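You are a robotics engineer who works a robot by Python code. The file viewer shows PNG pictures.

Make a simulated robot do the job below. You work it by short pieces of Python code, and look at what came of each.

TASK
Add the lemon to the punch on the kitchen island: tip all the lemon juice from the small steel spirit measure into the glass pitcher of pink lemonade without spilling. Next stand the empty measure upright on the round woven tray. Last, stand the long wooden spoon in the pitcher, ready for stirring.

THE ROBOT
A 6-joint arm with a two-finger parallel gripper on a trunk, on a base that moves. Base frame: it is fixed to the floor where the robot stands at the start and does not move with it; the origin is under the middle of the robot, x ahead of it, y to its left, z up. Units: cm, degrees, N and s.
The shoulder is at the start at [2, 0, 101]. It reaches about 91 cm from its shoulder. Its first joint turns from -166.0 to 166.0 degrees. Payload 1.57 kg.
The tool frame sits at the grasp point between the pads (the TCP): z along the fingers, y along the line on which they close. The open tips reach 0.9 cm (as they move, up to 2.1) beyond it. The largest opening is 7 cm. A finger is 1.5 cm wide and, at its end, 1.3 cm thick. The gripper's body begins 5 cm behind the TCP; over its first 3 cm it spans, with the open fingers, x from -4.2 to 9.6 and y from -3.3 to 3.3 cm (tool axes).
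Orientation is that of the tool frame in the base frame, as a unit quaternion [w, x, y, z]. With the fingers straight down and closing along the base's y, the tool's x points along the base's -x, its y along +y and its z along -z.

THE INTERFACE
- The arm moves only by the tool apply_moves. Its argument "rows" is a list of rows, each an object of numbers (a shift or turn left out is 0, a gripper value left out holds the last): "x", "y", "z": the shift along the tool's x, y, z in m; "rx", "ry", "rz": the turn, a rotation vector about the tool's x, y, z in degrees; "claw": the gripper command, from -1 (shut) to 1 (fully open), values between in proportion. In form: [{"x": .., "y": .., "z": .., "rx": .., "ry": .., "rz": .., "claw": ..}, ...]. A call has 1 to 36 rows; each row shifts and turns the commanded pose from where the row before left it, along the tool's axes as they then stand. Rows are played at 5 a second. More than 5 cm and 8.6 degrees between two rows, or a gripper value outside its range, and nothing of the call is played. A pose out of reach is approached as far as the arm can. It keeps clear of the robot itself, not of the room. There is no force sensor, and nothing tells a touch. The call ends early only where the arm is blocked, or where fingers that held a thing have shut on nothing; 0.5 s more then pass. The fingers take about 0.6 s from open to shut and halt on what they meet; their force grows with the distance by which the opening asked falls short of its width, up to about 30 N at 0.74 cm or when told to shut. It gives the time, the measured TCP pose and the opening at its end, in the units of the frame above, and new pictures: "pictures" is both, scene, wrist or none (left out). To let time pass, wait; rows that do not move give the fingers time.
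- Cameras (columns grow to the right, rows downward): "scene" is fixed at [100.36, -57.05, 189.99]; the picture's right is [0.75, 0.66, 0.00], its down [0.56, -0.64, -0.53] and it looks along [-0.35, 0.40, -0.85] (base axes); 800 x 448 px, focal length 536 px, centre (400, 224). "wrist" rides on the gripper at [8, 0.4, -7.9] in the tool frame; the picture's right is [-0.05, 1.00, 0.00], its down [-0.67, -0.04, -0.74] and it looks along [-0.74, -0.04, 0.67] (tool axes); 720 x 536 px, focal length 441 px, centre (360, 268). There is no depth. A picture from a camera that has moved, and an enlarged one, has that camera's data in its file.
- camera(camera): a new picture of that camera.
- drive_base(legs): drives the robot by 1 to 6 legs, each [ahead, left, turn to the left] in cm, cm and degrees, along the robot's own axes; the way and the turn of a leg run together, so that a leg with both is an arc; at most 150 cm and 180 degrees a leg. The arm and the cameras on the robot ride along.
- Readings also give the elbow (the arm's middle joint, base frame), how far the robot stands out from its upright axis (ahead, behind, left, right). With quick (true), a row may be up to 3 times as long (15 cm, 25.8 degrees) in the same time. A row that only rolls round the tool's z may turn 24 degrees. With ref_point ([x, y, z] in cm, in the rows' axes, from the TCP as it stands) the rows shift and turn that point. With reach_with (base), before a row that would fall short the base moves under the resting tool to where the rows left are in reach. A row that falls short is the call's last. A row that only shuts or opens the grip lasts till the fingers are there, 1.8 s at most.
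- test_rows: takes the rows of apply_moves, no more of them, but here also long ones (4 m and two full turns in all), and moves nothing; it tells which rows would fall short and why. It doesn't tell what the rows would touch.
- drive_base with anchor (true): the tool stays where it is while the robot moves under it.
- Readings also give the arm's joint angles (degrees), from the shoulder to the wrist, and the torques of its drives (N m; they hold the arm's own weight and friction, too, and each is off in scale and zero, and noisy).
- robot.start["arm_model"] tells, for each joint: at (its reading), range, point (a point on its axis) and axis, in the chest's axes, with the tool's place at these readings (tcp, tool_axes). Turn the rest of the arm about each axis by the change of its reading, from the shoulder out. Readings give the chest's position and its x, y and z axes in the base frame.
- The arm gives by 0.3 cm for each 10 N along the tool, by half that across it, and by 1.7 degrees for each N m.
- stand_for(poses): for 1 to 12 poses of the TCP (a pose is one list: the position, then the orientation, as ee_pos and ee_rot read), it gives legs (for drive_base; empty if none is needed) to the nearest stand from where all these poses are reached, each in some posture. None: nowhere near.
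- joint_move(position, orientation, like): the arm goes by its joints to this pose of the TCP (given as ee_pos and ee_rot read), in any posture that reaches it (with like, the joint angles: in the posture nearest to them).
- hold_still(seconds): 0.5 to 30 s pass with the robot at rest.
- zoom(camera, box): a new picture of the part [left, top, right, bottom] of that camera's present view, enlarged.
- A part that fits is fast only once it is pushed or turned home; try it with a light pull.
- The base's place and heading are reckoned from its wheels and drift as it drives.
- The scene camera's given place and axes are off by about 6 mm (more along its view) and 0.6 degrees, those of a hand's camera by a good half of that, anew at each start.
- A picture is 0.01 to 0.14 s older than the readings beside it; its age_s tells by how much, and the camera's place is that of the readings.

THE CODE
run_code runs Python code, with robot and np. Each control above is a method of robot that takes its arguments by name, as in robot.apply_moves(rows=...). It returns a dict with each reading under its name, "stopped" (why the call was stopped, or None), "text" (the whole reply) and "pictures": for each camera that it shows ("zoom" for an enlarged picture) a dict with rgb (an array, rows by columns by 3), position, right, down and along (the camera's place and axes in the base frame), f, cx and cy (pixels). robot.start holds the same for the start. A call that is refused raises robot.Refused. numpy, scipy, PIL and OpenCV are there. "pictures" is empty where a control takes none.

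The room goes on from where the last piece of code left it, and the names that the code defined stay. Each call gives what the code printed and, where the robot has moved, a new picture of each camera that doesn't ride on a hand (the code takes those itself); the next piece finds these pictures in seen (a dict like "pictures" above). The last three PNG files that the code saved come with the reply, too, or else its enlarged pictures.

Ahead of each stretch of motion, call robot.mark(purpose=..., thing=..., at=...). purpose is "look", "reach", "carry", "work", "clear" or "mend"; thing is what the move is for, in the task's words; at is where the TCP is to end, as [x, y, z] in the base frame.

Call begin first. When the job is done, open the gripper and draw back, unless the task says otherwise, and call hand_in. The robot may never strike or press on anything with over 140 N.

Request:
begin()

```text
The code runs in /workdir/runs/start0.
time_s: 0.0
ee_pos: [25.97, -30.63, 99.85]
ee_rot: [-0.001, 0.0, 1.0, 0.0]
gripper_width: 6.94
joint angles: [52.0, 5.8, 0.0, 119.4, 0.0, 54.8, -52.0]
joint torques: [0.29, -9.64, -0.6, -6.4, -0.1, -0.16, -0.01]
elbow: [6.39, -5.68, 136.51]
robot x, y, heading: [0.2, -0.03, 0.0]
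stands out: [32.6, 32.5, 28.5, 36.5]
chest position: [0.12, -0.03, 100.81]
chest axes: [[1.0, 0.0, -0.0006], [0.0, 1.0, 0.0003], [0.0006, -0.0003, 1.0]]
at 0 s; pictures: scene
```

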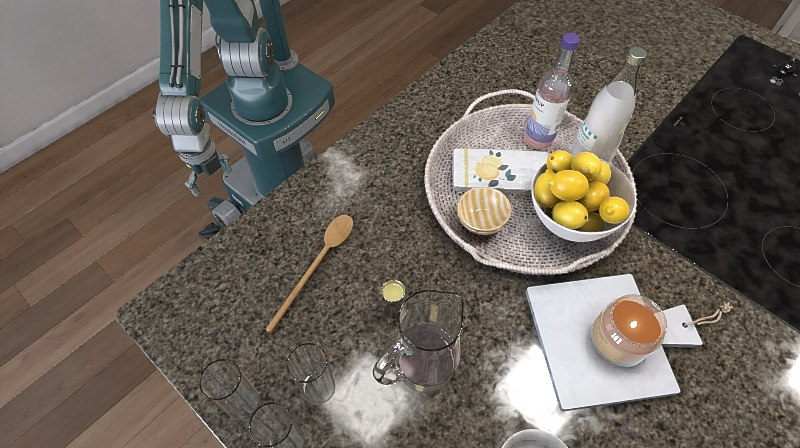

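```python
from PIL import Image
print(robot.start.keys())
for k,v in robot.start.items():
    if k not in('pictures',): print(k, v)
s=robot.camera(camera='scene')['pictures']['scene']
print({k:v for k,v in s.items() if k!='rgb'})
w=robot.camera(camera='wrist')['pictures']['wrist']
print({k:v for k,v in w.items() if k!='rgb'})
Image.fromarray(s['rgb']).resize((1600,896),Image.LANCZOS).save('s.png')
Image.fromarray(w['rgb']).save('w.png')
z=robot.zoom(camera='scene',box=[340,260,500,400])['pictures']['zoom']
print({k:v for k,v in z.items() if k!='rgb'}, z['rgb'].shape)
Image.fromarray(z['rgb']).save('z.png')
```

```text
dict_keys(['stopped', 'text', 'time_s', 'ee_pos', 'ee_rot', 'gripper_width', 'joint angles', 'joint torques', 'elbow', 'robot x, y, heading', 'stands out', 'chest position', 'chest axes', 'pictures', 'arm_model'])
stopped None
text time_s: 0.0
ee_pos: [25.97, -30.63, 99.85]
ee_rot: [-0.001, 0.0, 1.0, 0.0]
gripper_width: 6.94
joint angles: [52.0, 5.8, 0.0, 119.4, 0.0, 54.8, -52.0]
joint torques: [0.29, -9.64, -0.6, -6.4, -0.1, -0.16, -0.01]
elbow: [6.39, -5.68, 136.51]
robot x, y, heading: [0.2, -0.03, 0.0]
stands out: [32.6, 32.5, 28.5, 36.5]
chest position: [0.12, -0.03, 100.81]
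chest axes: [[1.0, 0.0, -0.0006], [0.0, 1.0, 0.0003], [0.0006, -0.0003, 1.0]]
time_s 0.0
ee_pos [25.97, -30.63, 99.85]
ee_rot [-0.001, 0.0, 1.0, 0.0]
gripper_width 6.94
joint angles [52.0, 5.8, 0.0, 119.4, 0.0, 54.8, -52.0]
joint torques [0.29, -9.64, -0.6, -6.4, -0.1, -0.16, -0.01]
elbow [6.39, -5.68, 136.51]
robot x, y, heading [0.2, -0.03, 0.0]
stands out [32.6, 32.5, 28.5, 36.5]
chest position [0.12, -0.03, 100.81]
chest axes [[1.0, 0.0, -0.0006], [0.0, 1.0, 0.0003], [0.0006, -0.0003, 1.0]]
arm_model {'at': [52.03, 5.8, 0.0, 119.43, -0.01, 54.77, -52.03], 'range': [[-164.0, 164.0], [-84.0, 118.0], [0.0, 0.0], [2.0, 147.0], [-164.0, 164.0], [-115.0, 115.0], [-172.0, 172.0]], 'point': [[1.95, 0.02, -16.64], [1.94, 0.03, 0.11], [2.61, -0.83, 10.92], [6.5, -5.83, 35.76], [13.6, -14.93, 32.27], [25.84, -30.61, 18.25], [25.84, -30.61, 11.25]], 'axis': [[0.0006, -0.0003, -1.0], [0.7884, 0.6152, 0.0003], [0.0, 0.0, 0.0], [0.7884, 0.6152, 0.0003], [0.5029, -0.6441, -0.5764], [0.7883, 0.6153, 0.0002], [0.0005, -0.0003, -1.0]], 'slides': [False, False, False, False, False, False, False], 'tcp': [25.85, -30.61, -0.86], 'tool_axes': [[-1.0, 0.0, -0.0005], [0.0, 1.0, -0.0003], [0.0005, -0.0003, -1.0]]}
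{'position': array([100.36, -57.05, 189.99]), 'right': array([0.7535, 0.6574, 0.    ]), 'down': array([ 0.5585, -0.6401, -0.5276]), 'along': array([-0.3468,  0.3976, -0.8495]), 'f': 535.6, 'cx': 400.0, 'cy': 224.0, 'age_s': 0.06}
{'position': array([ 17.96, -30.14, 107.82]), 'right': array([ 5.270e-02,  9.986e-01, -1.000e-04]), 'down': array([ 0.6665, -0.0351,  0.7446]), 'along': array([ 0.7436, -0.0392, -0.6675]), 'f': 441.1, 'cx': 360.0, 'cy': 268.0, 'age_s': 0.043}
{'position': array([100.36, -57.05, 189.99]), 'right': array([0.7535, 0.6574, 0.    ]), 'down': array([ 0.5585, -0.6401, -0.5276]), 'along': array([-0.3468,  0.3976, -0.8495]), 'f': 1714.1, 'cx': 336.0, 'cy': -115.2, 'age_s': 0.06} (448, 800, 3)
at 0 s; pictures: s.png, w.png, z.png
```

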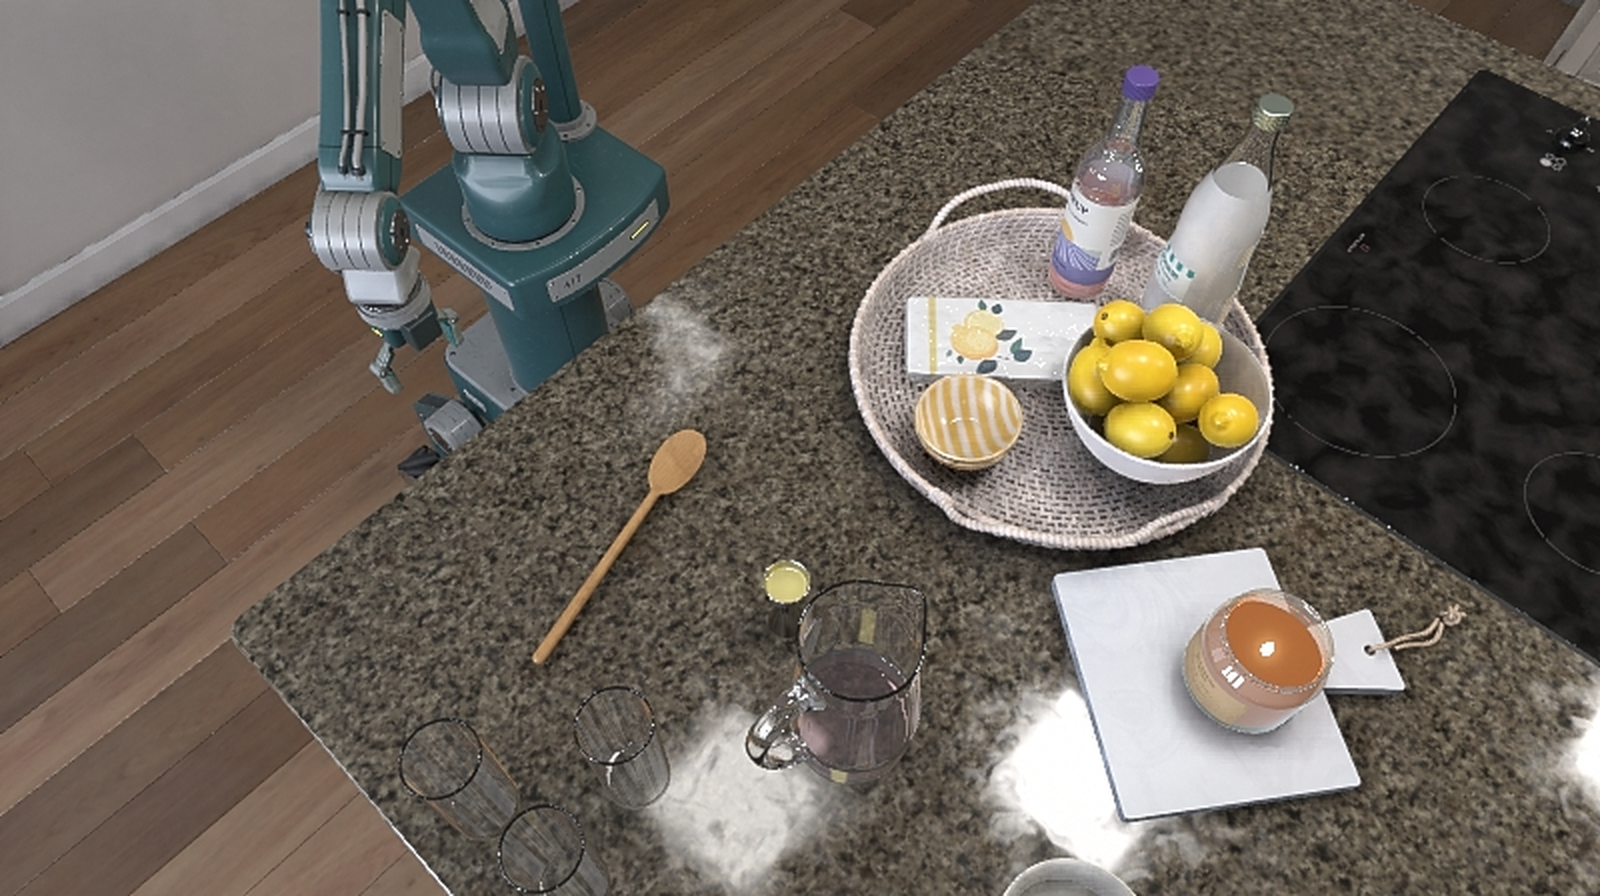

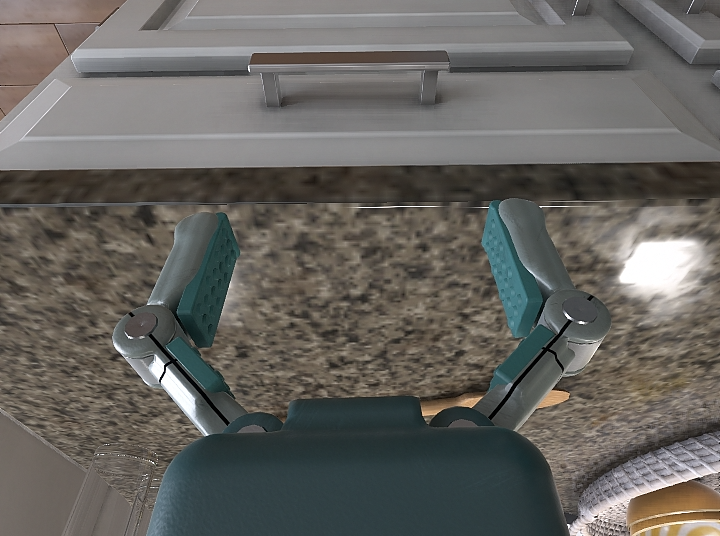

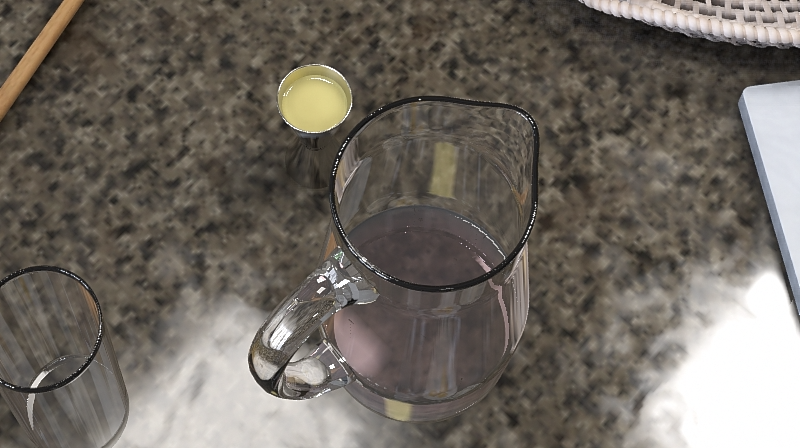

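```python
import cv2
from scipy.spatial.transform import Rotation as R
from scipy.optimize import least_squares
def ray(c,u,v):
    d=np.array(c['along'])+np.array(c['right'])*(u-c['cx'])/c['f']+np.array(c['down'])*(v-c['cy'])/c['f']
    return np.array(c['position'],float), d/np.linalg.norm(d)
def hit(c,u,v,z):
    p,d=ray(c,u,v); return p+d*(z-p[2])/d[2]
def proj(c,P):
    q=np.array(P,float)-c['position']
    a=q@np.array(c['along'])
    return np.stack([c['cx']+c['f']*(q@np.array(c['right']))/a, c['cy']+c['f']*(q@np.array(c['down']))/a],-1)
def tri(obs):
    A=np.zeros((3,3));b=np.zeros(3)
    for c,u,v in obs:
        p,d=ray(c,u,v);M=np.eye(3)-np.outer(d,d);A+=M;b+=M@p
    X=np.linalg.solve(A,b)
    return X,[round(float(np.linalg.norm(np.cross(X-ray(c,u,v)[0],ray(c,u,v)[1]))),2) for c,u,v in obs]
np.set_printoptions(precision=2,suppress=True,linewidth=150)
S0,W0=s,w
for z in (88,90,92,94):
    print(z,hit(w,360,207,z),hit(w,10,206,z),hit(w,710,203,z),'|',hit(s,119,313,z),hit(s,330,149,z),hit(s,520,1,z))
def zoom(cam,box,name,gamma=1.0):
    z=robot.zoom(camera=cam,box=box)['pictures']['zoom']
    im=(255*(z['rgb']/255.)**gamma).astype(np.uint8)
    Image.fromarray(im).resize((im.shape[1]*2,im.shape[0]*2),Image.BICUBIC).save(name)
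    return z
Zm=zoom('scene',[360,270,440,330],'zm.png',0.6)
Zs=zoom('scene',[250,205,380,340],'zs.png')
Zt=zoom('scene',[410,130,650,285],'zt.png')
```

```text
88 [ 34.72 -31.02  88.  ] [ 33.57 -51.36  88.  ] [ 35.48 -10.8   88.  ] | [ 29.7  -62.89  88.  ] [31.52 -4.28 88.  ] [33.88 74.34 88.  ]
90 [ 33.03 -30.93  90.  ] [ 32.   -49.22  90.  ] [ 33.71 -12.75  90.  ] | [ 31.08 -62.78  90.  ] [32.87 -5.31 90.  ] [35.19 71.77 90.  ]
92 [ 31.34 -30.85  92.  ] [ 30.42 -47.08  92.  ] [ 31.95 -14.71  92.  ] | [ 32.47 -62.66  92.  ] [34.22 -6.35 92.  ] [36.49 69.19 92.  ]
94 [ 29.64 -30.76  94.  ] [ 28.84 -44.94  94.  ] [ 30.18 -16.66  94.  ] | [ 33.85 -62.55  94.  ] [35.57 -7.38 94.  ] [37.8  66.61 94.  ]
at 0 s; pictures: zm.png, zs.png, zt.png
```

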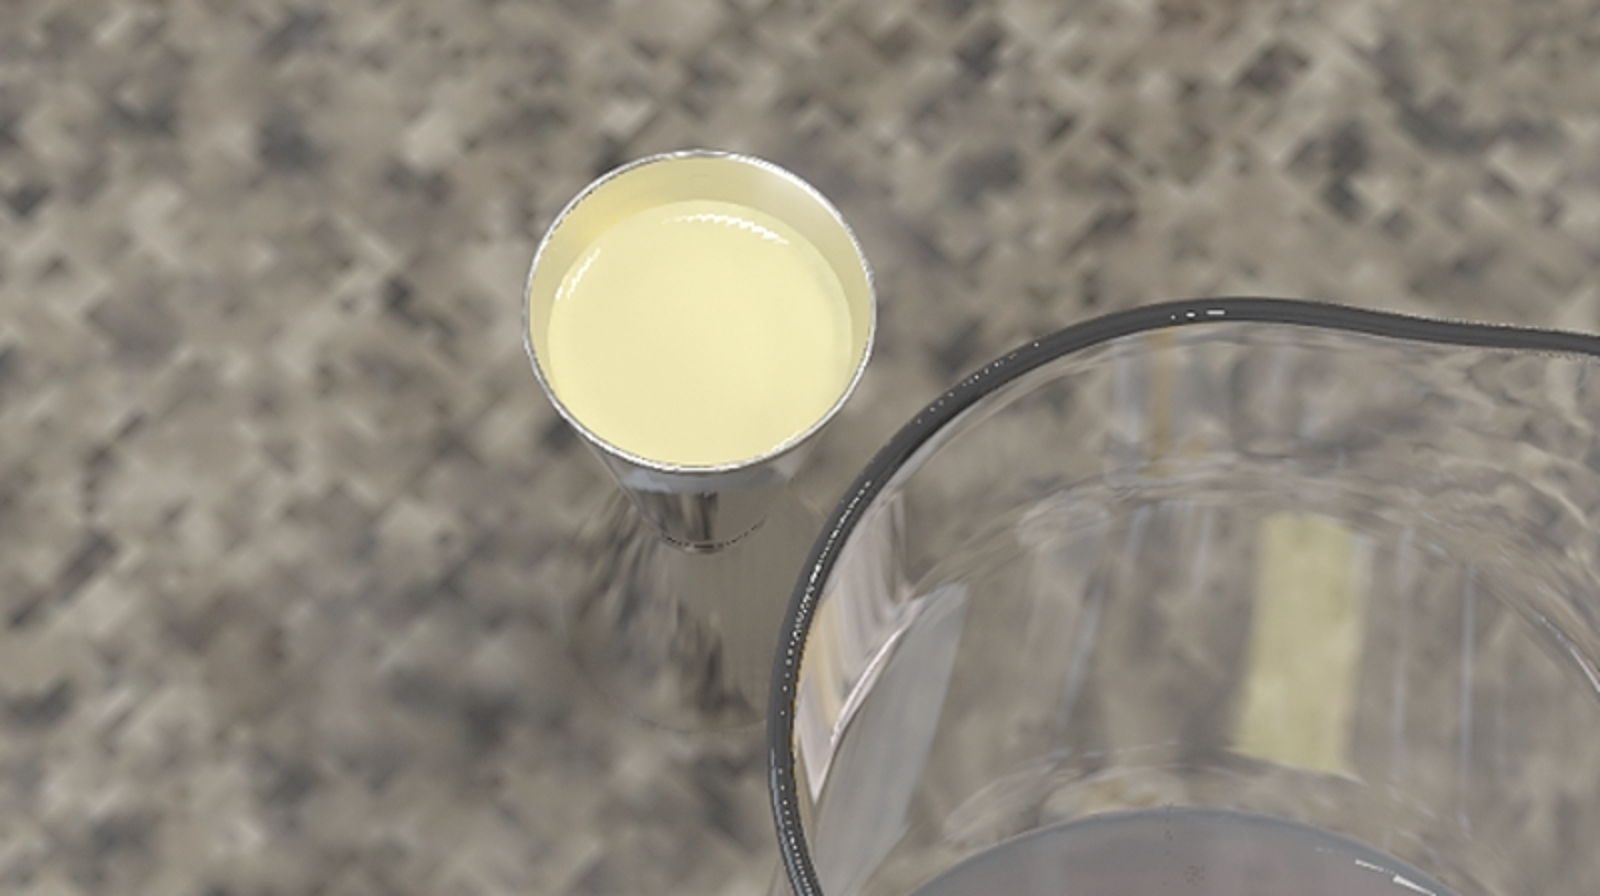

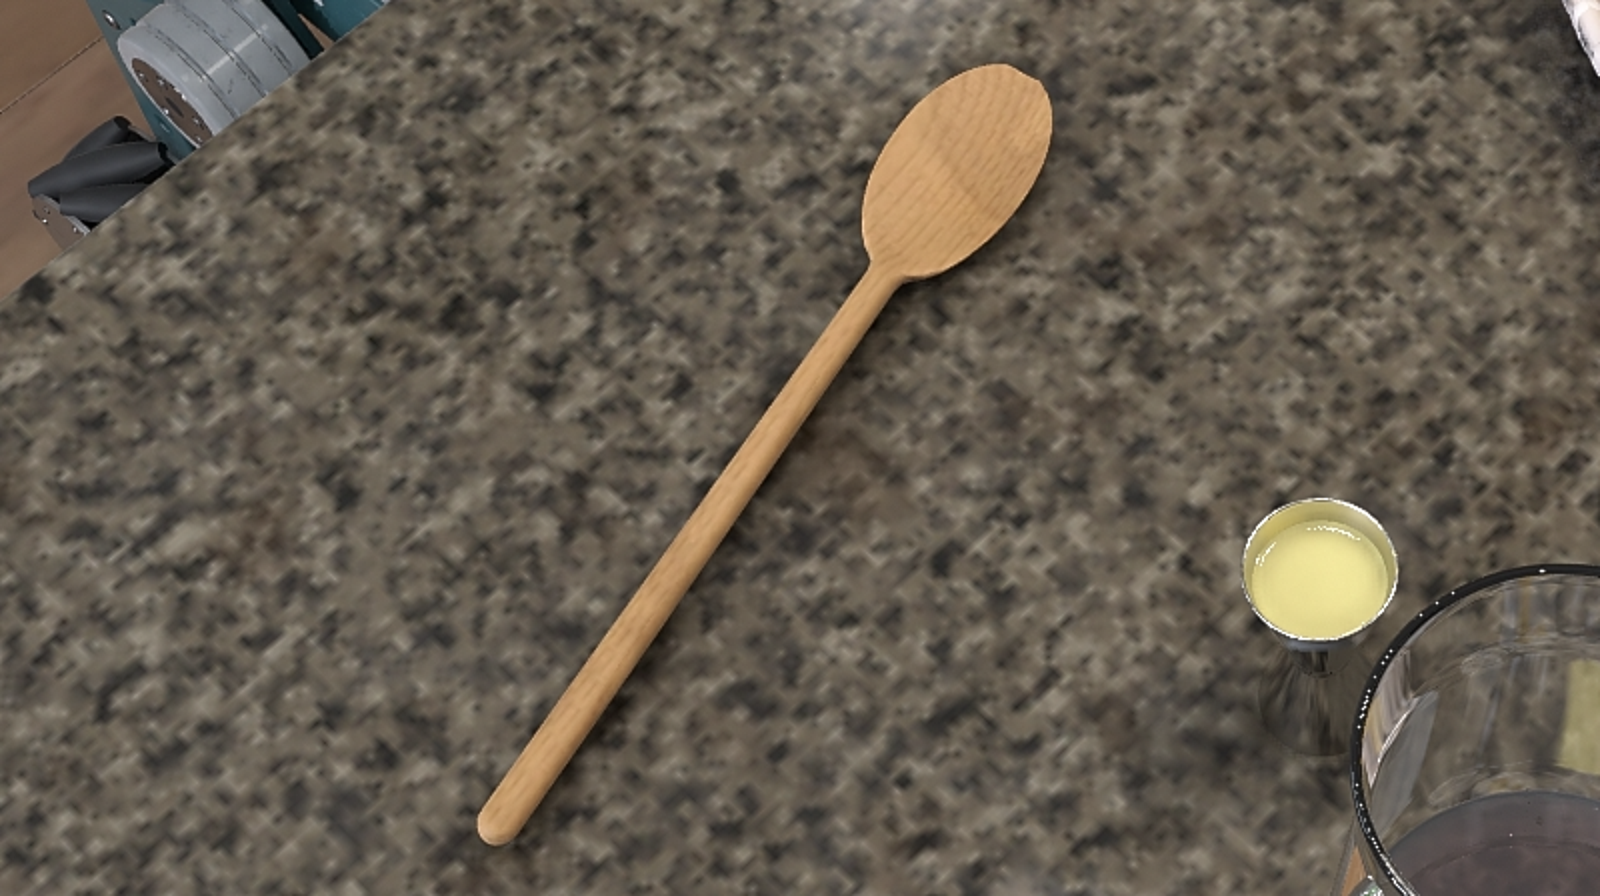

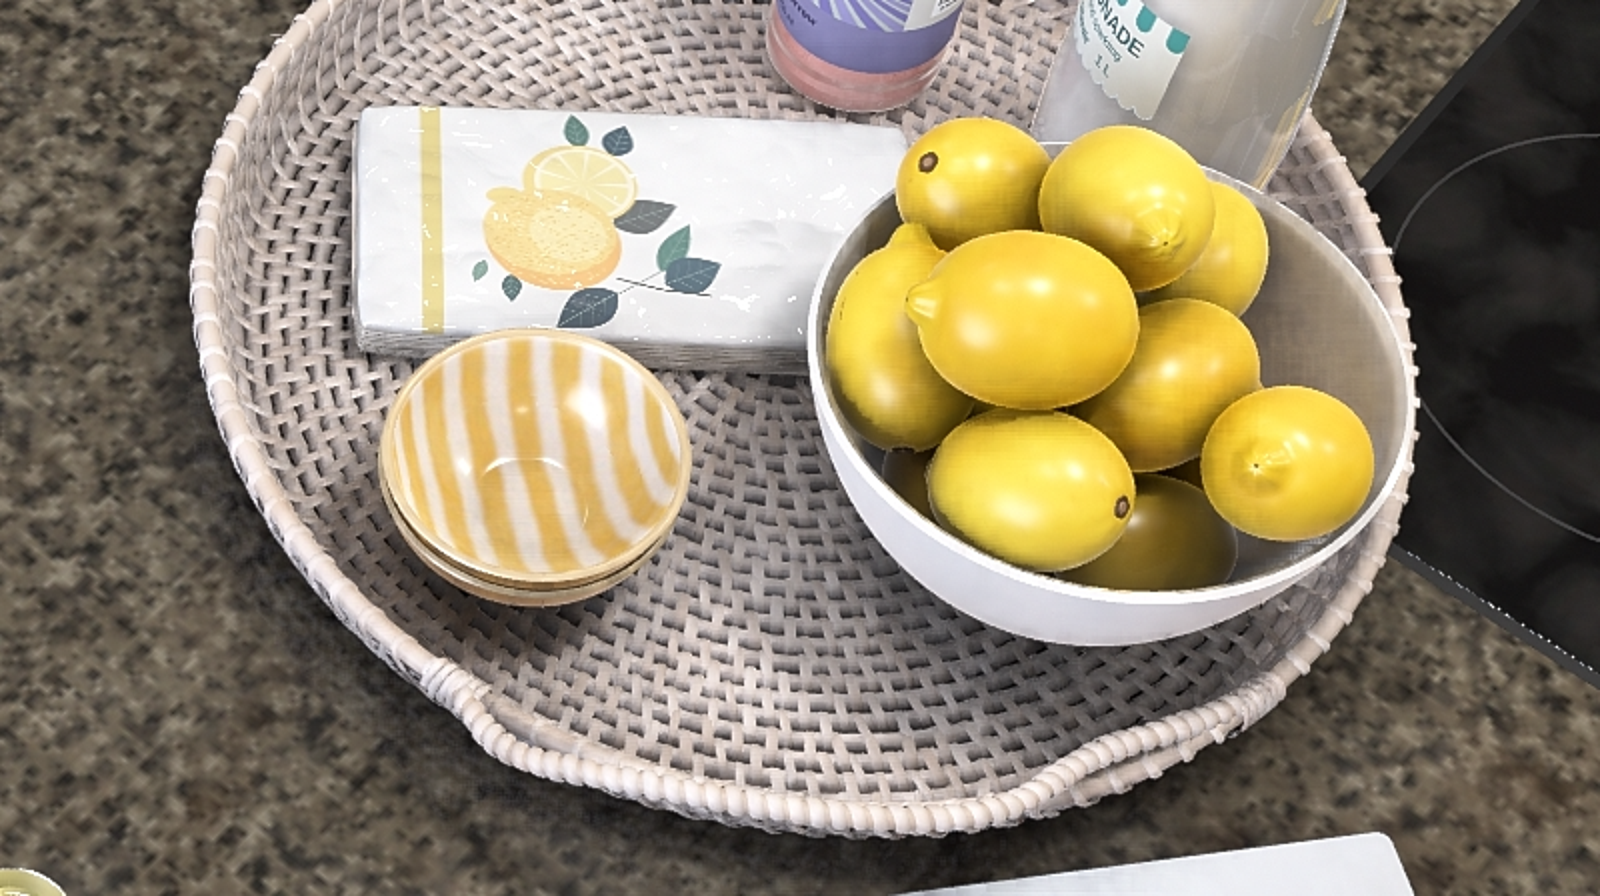

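```python
ZC=90.8
def h2(c,u,v,z): return hit(c,u/2,v/2,z)
print('jigger base',h2(Zm,708,603,ZC),h2(Zm,565,603,ZC),h2(Zm,708,735,ZC))
for z in (98,99,100,101,102,103):
    print(z,h2(Zm,700,311,z),np.linalg.norm(h2(Zm,525,311,z)-h2(Zm,876,311,z)))
print('spoon', h2(Zs,490,840,ZC+.7),h2(Zs,888,272,ZC+.9),h2(Zs,1022,70,ZC+1), np.linalg.norm(h2(Zs,890,140,ZC+1)-h2(Zs,1010,220,ZC+1)))
print('handle w',np.linalg.norm(h2(Zs,588,680,ZC+1)-h2(Zs,620,703,ZC+1)))
print('spoon tip tri',tri([(Zs,511,35),(W0,570,396)]))
Zp=zoom('scene',[350,275,490,400],'zp.png',0.7)
Zw=zoom('wrist',[400,370,720,536],'zw.png',0.8)
Zt2=zoom('scene',[410,70,600,200],'zt2.png')
```

```text
jigger base [ 72.19 -26.61  90.8 ] [ 70.76 -27.86  90.8 ] [ 73.42 -28.    90.8 ]
98 [ 71.56 -25.94  98.  ] 4.409835664424999
99 [ 71.88 -26.28  99.  ] 4.361897457397873
100 [ 72.19 -26.62 100.  ] 4.313959250370754
101 [ 72.5  -26.96 101.  ] 4.266021043343638
102 [ 72.82 -27.3  102.  ] 4.218082836316504
103 [ 73.13 -27.63 103.  ] 4.170144629289389
spoon [ 57.07 -45.98  91.5 ] [ 52.43 -25.09  91.7 ] [ 50.38 -16.84  91.8 ] 5.043010442300467
handle w 1.2612128109279899
spoon tip tri (array([ 50.4 , -16.39,  92.36]), [0.64, 0.64])
at 0 s; pictures: zp.png, zw.png, zt2.png
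```

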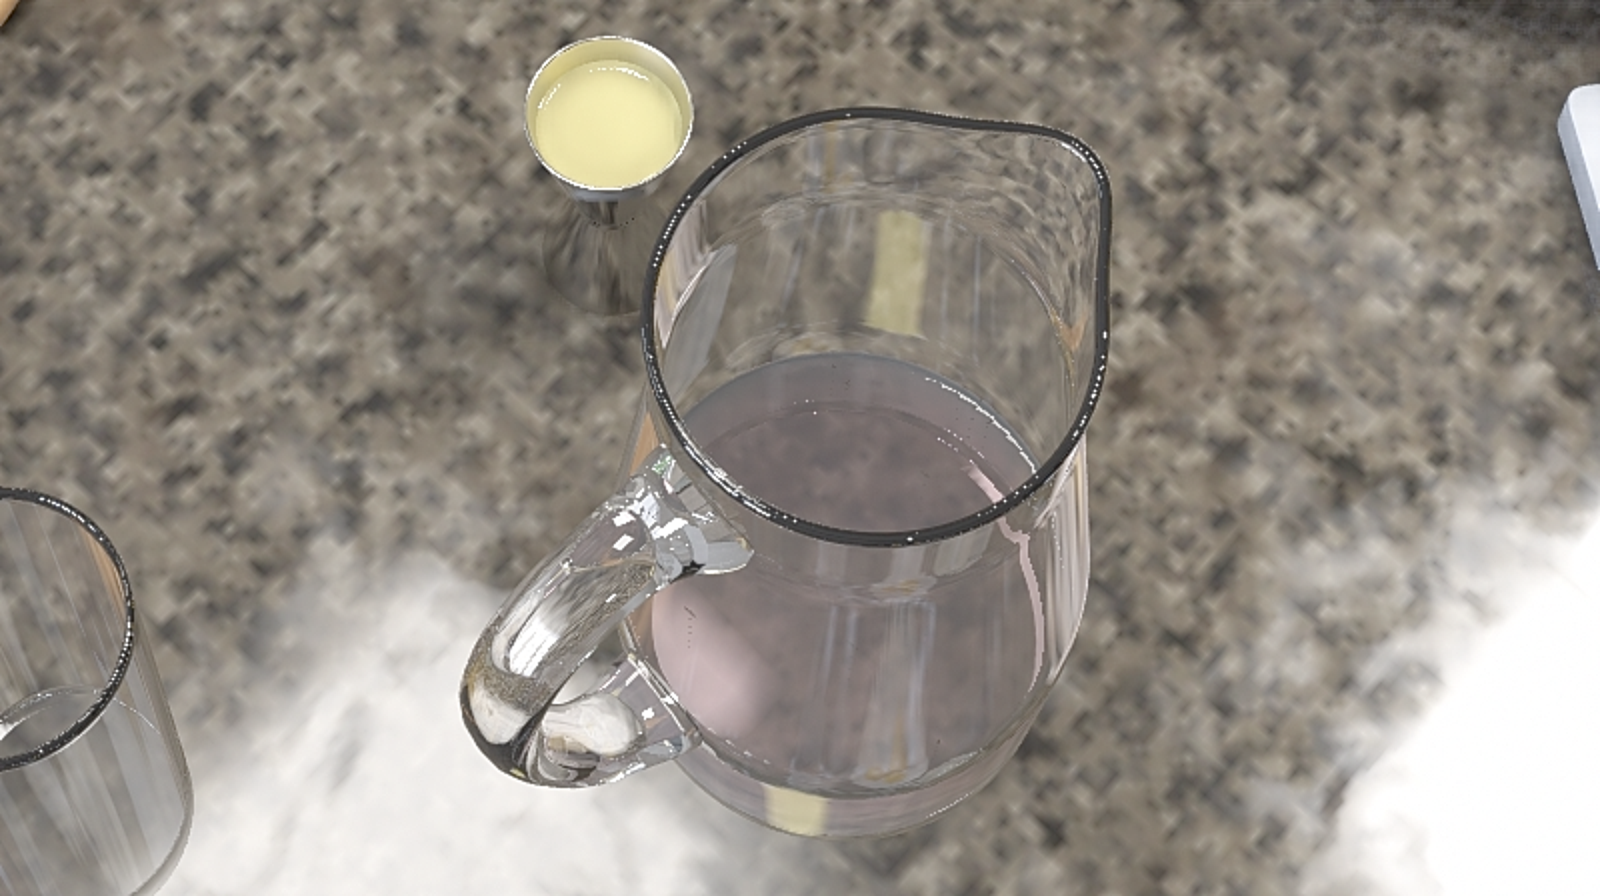

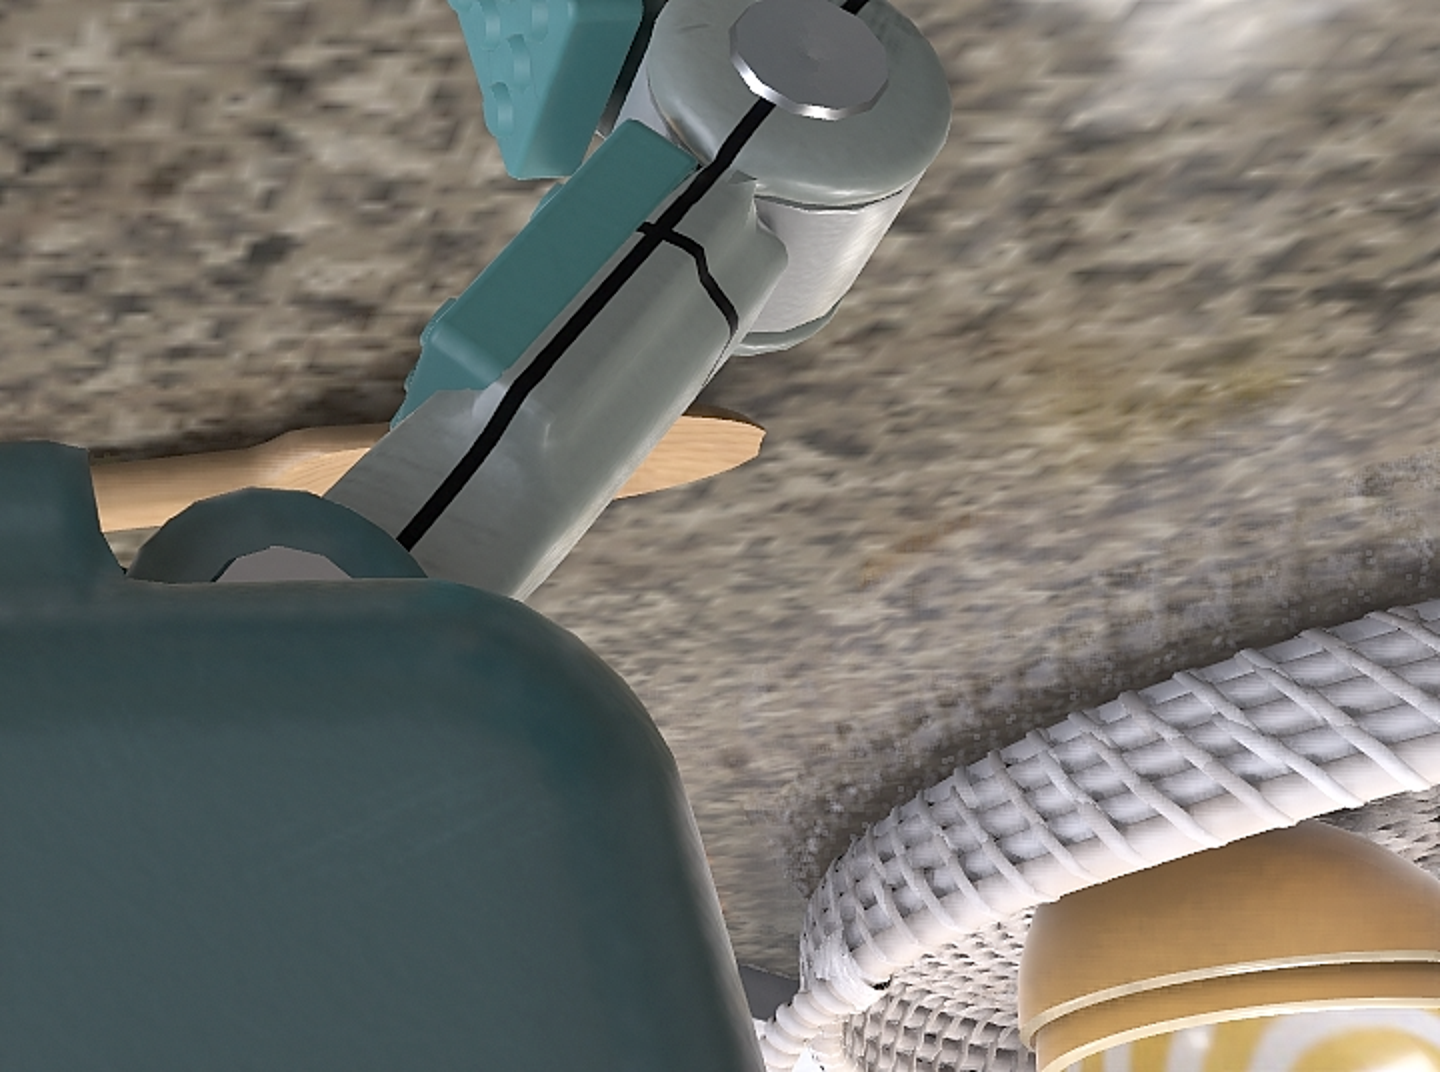

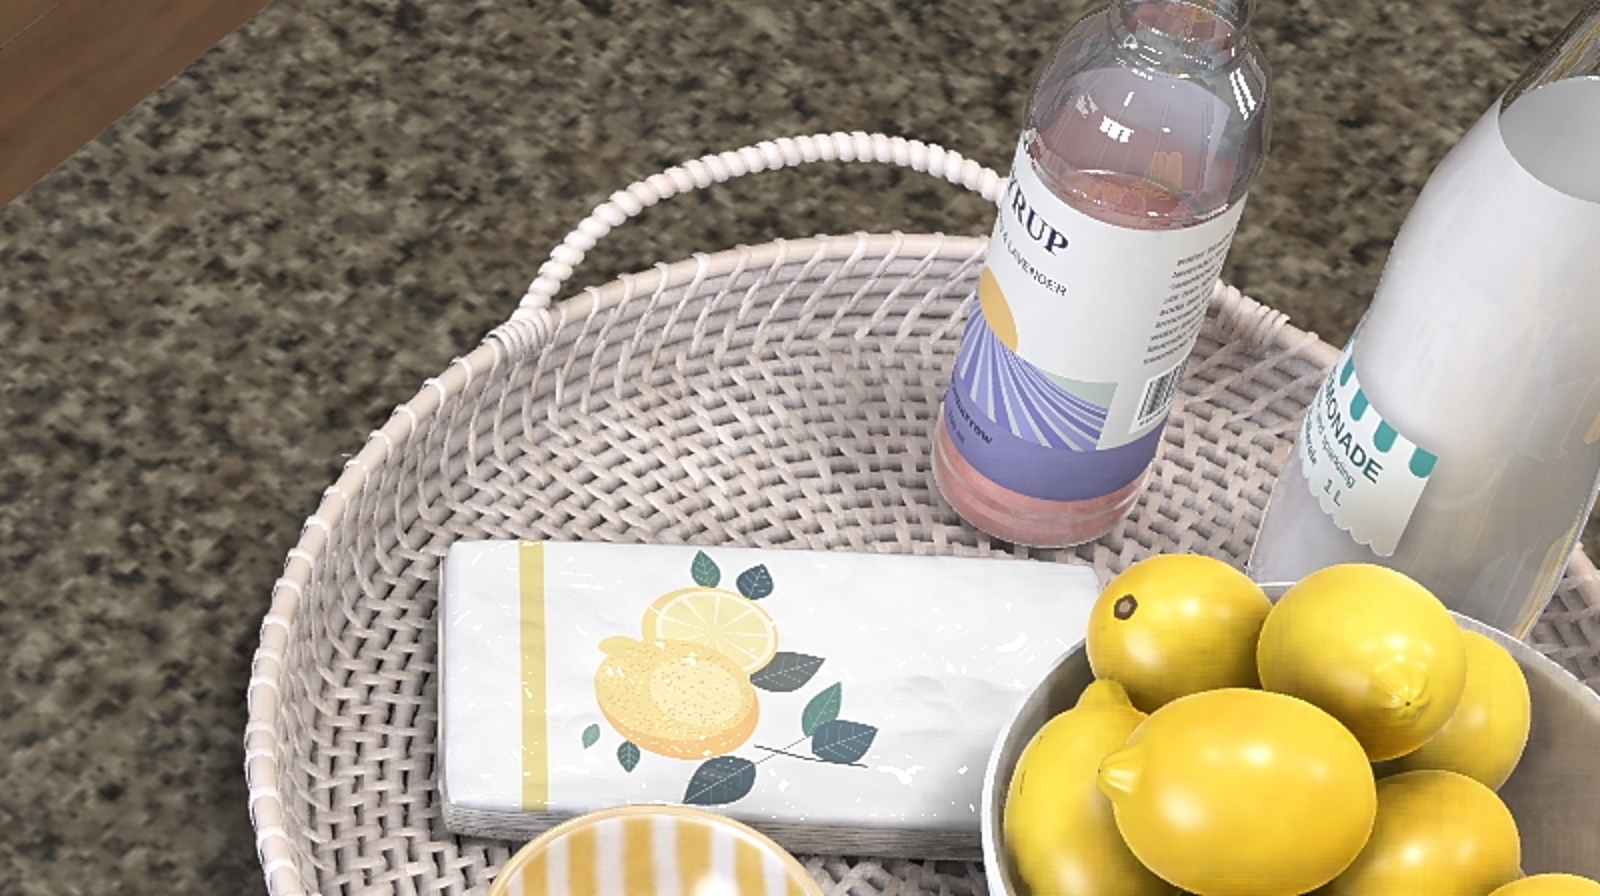

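```python
for z in (106,108,110,112,114):
    print(z,h2(Zp,877,327,z),np.linalg.norm(h2(Zp,642,327,z)-h2(Zp,1111,327,z)),'spout',h2(Zp,1090,150,z))
print('base front edge',h2(Zp,850,838,ZC), 'center',h2(Zp,850,650,ZC),h2(Zp,1045,690,ZC))
for z in (94,96,98,100): print(z,'liq',h2(Zp,850,575,z),np.linalg.norm(h2(Zp,625,575,z)-h2(Zp,1075,575,z)))
for z in (94,95,96): print(z,'waist front',h2(Zm,705,548,z))
def topdown(c,z,x0=25,x1=115,y0=-70,y1=50,k=10):
    xs=np.arange(x1,x0,-1/k);ys=np.arange(y1,y0,-1/k)
    X,Y=np.meshgrid(xs,ys,indexing='ij')
    uv=proj(c,np.stack([X,Y,np.full_like(X,z)],-1)).astype(np.float32)
    im=cv2.remap(np.ascontiguousarray(c['rgb']),uv[...,0],uv[...,1],cv2.INTER_CUBIC)
    for x in range(int(np.ceil(x0/10)*10),x1,10):
        r=int((x1-x)*k);cv2.line(im,(0,r),(im.shape[1],r),(0,255,255),1);cv2.putText(im,f'x{x}',(2,r-2),0,.5,(0,255,255))
    for y in range(int(np.ceil(y0/10)*10),y1,10):
        r=int((y1-y)*k);cv2.line(im,(r,0),(r,im.shape[0]),(0,255,255),1);cv2.putText(im,f'y{y}',(r+2,12),0,.5,(0,255,255))
    return im
Image.fromarray(topdown(S0,91.5)).save('td.png')
```

```text
106 [ 82.33 -28.61 106.  ] 10.859767207571123 spout [ 83.32 -21.84 106.  ]
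108 [ 82.76 -29.29 108.  ] 10.601170536358559 spout [ 83.72 -22.68 108.  ]
110 [ 83.19 -29.96 110.  ] 10.34257386514601 spout [ 84.13 -23.51 110.  ]
112 [ 83.62 -30.64 112.  ] 10.083977193933475 spout [ 84.53 -24.35 112.  ]
114 [ 84.05 -31.32 114.  ] 9.825380522720904 spout [ 84.94 -25.19 114.  ]
base front edge [ 87.29 -34.56  90.8 ] center [ 84.2  -30.83  90.8 ] [ 88.69 -28.31  90.8 ]
94 liq [ 83.49 -30.19  94.  ] 11.493914529251786
96 liq [ 83.84 -30.75  96.  ] 11.25443303056959
98 liq [ 84.19 -31.31  98.  ] 11.0149515318874
100 liq [ 84.54 -31.87 100.  ] 10.775470033205218
94 waist front [ 72.57 -27.05  94.  ]
95 waist front [ 72.86 -27.36  95.  ]
96 waist front [ 73.15 -27.67  96.  ]
at 0 s; pictures: td.png
```

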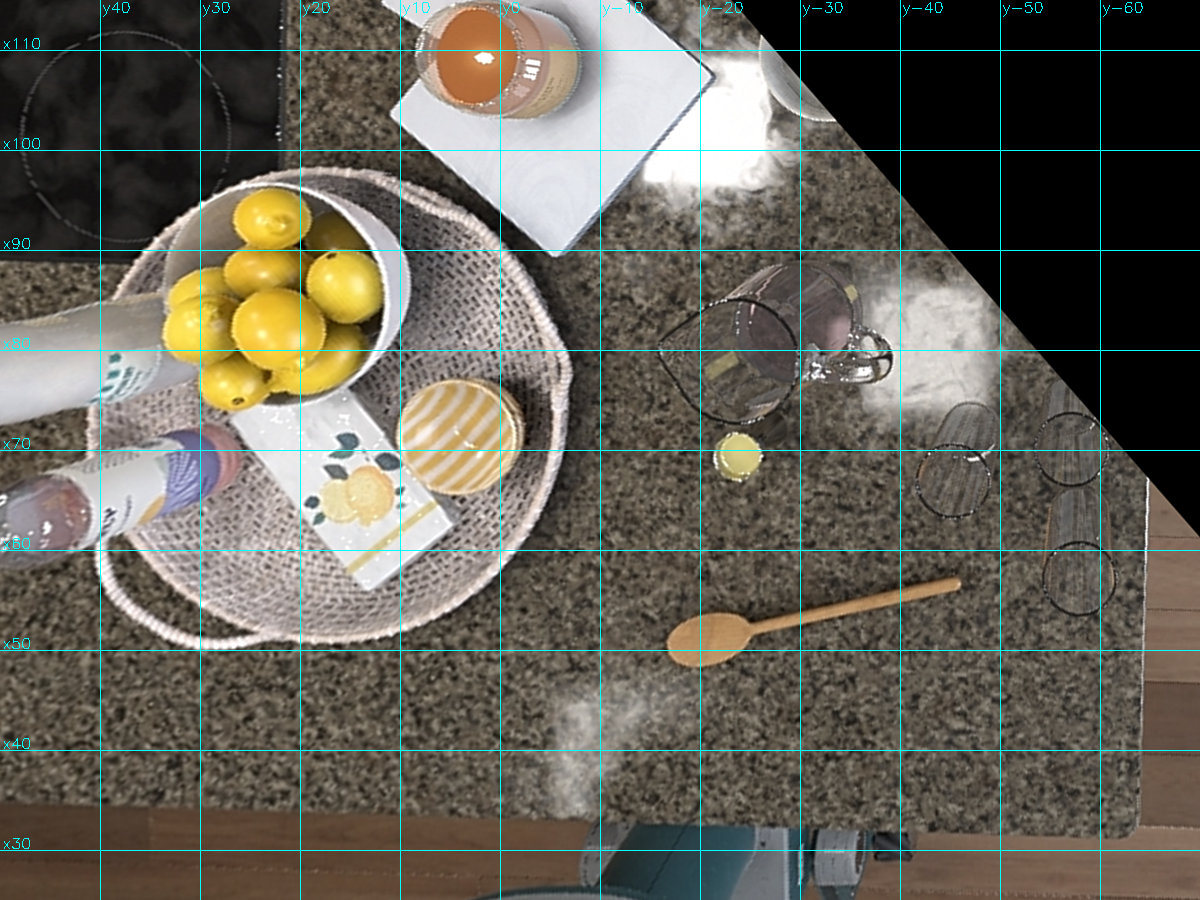

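```python
def fit_circle(obs,x0,fixz=None):
    def res(p):
        z=p[2] if fixz is None else fixz
        out=[]
        for c,pts in obs:
            for u,v in pts:
                t=np.linspace(0,2*np.pi,721)
                C=np.stack([p[0]+p[3]*np.cos(t),p[1]+p[3]*np.sin(t),np.full_like(t,z)],-1)
                o,d=ray(c,u,v)
                H=hit(c,u,v,z); e=H[:2]-p[:2]; n=np.r_[e/np.linalg.norm(e),0]
                tt=np.array([-n[1],n[0],0]); m=np.cross(d,tt); m/=np.linalg.norm(m)
                out.append((np.linalg.norm(e)-p[3])*abs(m@n))
        return np.array(out)
    r=least_squares(res,x0);return r.x,r.fun
hf=lambda L:[(u/2,v/2) for u,v in L]
obs=[(Zt,hf([(205,280),(222,150),(275,50),(240,430),(320,570),(400,650),(1380,250),(1310,130),(1370,570),(1310,650)])),
(Zt2,hf([(262,720),(290,590),(340,490),(430,395),(600,292),(750,252),(900,240),(1330,355)])),
(Zw,hf([(1430,775),(1200,835),(1000,895),(900,950)]))]
tr,f=fit_circle(obs,[75,14,96,22]);print(tr,f)
for p in [(1430,603),(1200,675),(1000,755),(880,825)]:
    H=h2(Zw,*p,91.2);print(H,np.linalg.norm(H[:2]-tr[:2]))
print('floor edge',[ (h2(Zt2,*p,91.6),round(np.linalg.norm(h2(Zt2,*p,91.6)[:2]-tr[:2]),1)) for p in [(800,350),(620,390),(500,450),(400,550)]])
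print('napkin top',[h2(Zt2,*p,93.8) for p in [(447,543),(1095,567),(443,803)]],'bottom',h2(Zt2,447,835,91.6))
print('syrup',h2(Zt2,1040,465,91.6))
print('striped bowl',h2(Zt,535,458,98),np.linalg.norm(h2(Zt,380,458,98)-h2(Zt,690,458,98)))
print('lemon bowl',h2(Zt,1112,372,102),np.linalg.norm(h2(Zt,808,372,102)-h2(Zt,1418,372,102)))
print('handle',h2(Zt2,520,330,tr[2]),h2(Zt2,1270,320,tr[2]),[ (h2(Zt2,870,148,z),np.linalg.norm(h2(Zt2,870,148,z)[:2]-tr[:2])) for z in (98,99,100)])
print('wheel',hit(S0,210,232,8), hit(S0,222,208,15))
print('handle of drawer', hit(W0,350,62,80),hit(W0,350,62,78), 'counter lower edge',hit(W0,350,166,87.5))
Zb=zoom('scene',[130,50,370,260],'zb.png',0.8)
Zg=zoom('scene',[150,120,250,210],'zg.png',0.8)
```

```text
[75.69 14.43 95.46 22.49] [-0.02  0.15  0.18 -0.17 -0.01  0.01  0.03 -0.07  0.12 -0.02  0.02 -0.03  0.02 -0.08 -0.01 -0.05 -0.02 -0.06  0.1   0.02  0.06 -0.2 ]
[61.89  2.06 91.2 ] 18.524993259627674
[65.98 -0.89 91.2 ] 18.13300866070038
[71.37 -3.33 91.2 ] 18.280380958229205
[77.02 -4.37 91.2 ] 18.84901696472699
floor edge [(array([60.  , 28.44, 91.6 ]), np.float64(21.0)), (array([56.3, 22.7, 91.6]), np.float64(21.1)), (array([54.81, 17.7 , 91.6 ]), np.float64(21.1)), (array([54.98, 11.87, 91.6 ]), np.float64(20.9))]
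napkin top [array([56.99, 11.61, 93.8 ]), array([73.97, 25.04, 93.8 ]), array([63.54,  3.05, 93.8 ])] bottom [63.59  3.5  91.6 ]
syrup [69.42 29.54 91.6 ]
striped bowl [73.5   0.08 98.  ] 11.029906953361266
lemon bowl [ 87.6   13.62 102.  ] 21.13111427022693
handle [53.8  19.52 95.46] [72.98 36.87 95.46] [(array([59.03, 32.17, 98.  ]), np.float64(24.33341601921636)), (array([59.48, 31.2 , 99.  ]), np.float64(23.321302109023037)), (array([ 59.93,  30.23, 100.  ]), np.float64(22.314479896728102))]
wheel [-28.22 -24.19   8.  ] [-28.49 -15.44  15.  ]
handle of drawer [ 29.77 -31.39  80.  ] [ 30.62 -31.47  78.  ] counter lower edge [ 32.2  -31.44  87.5 ]
at 0 s; pictures: zb.png, zg.png
```

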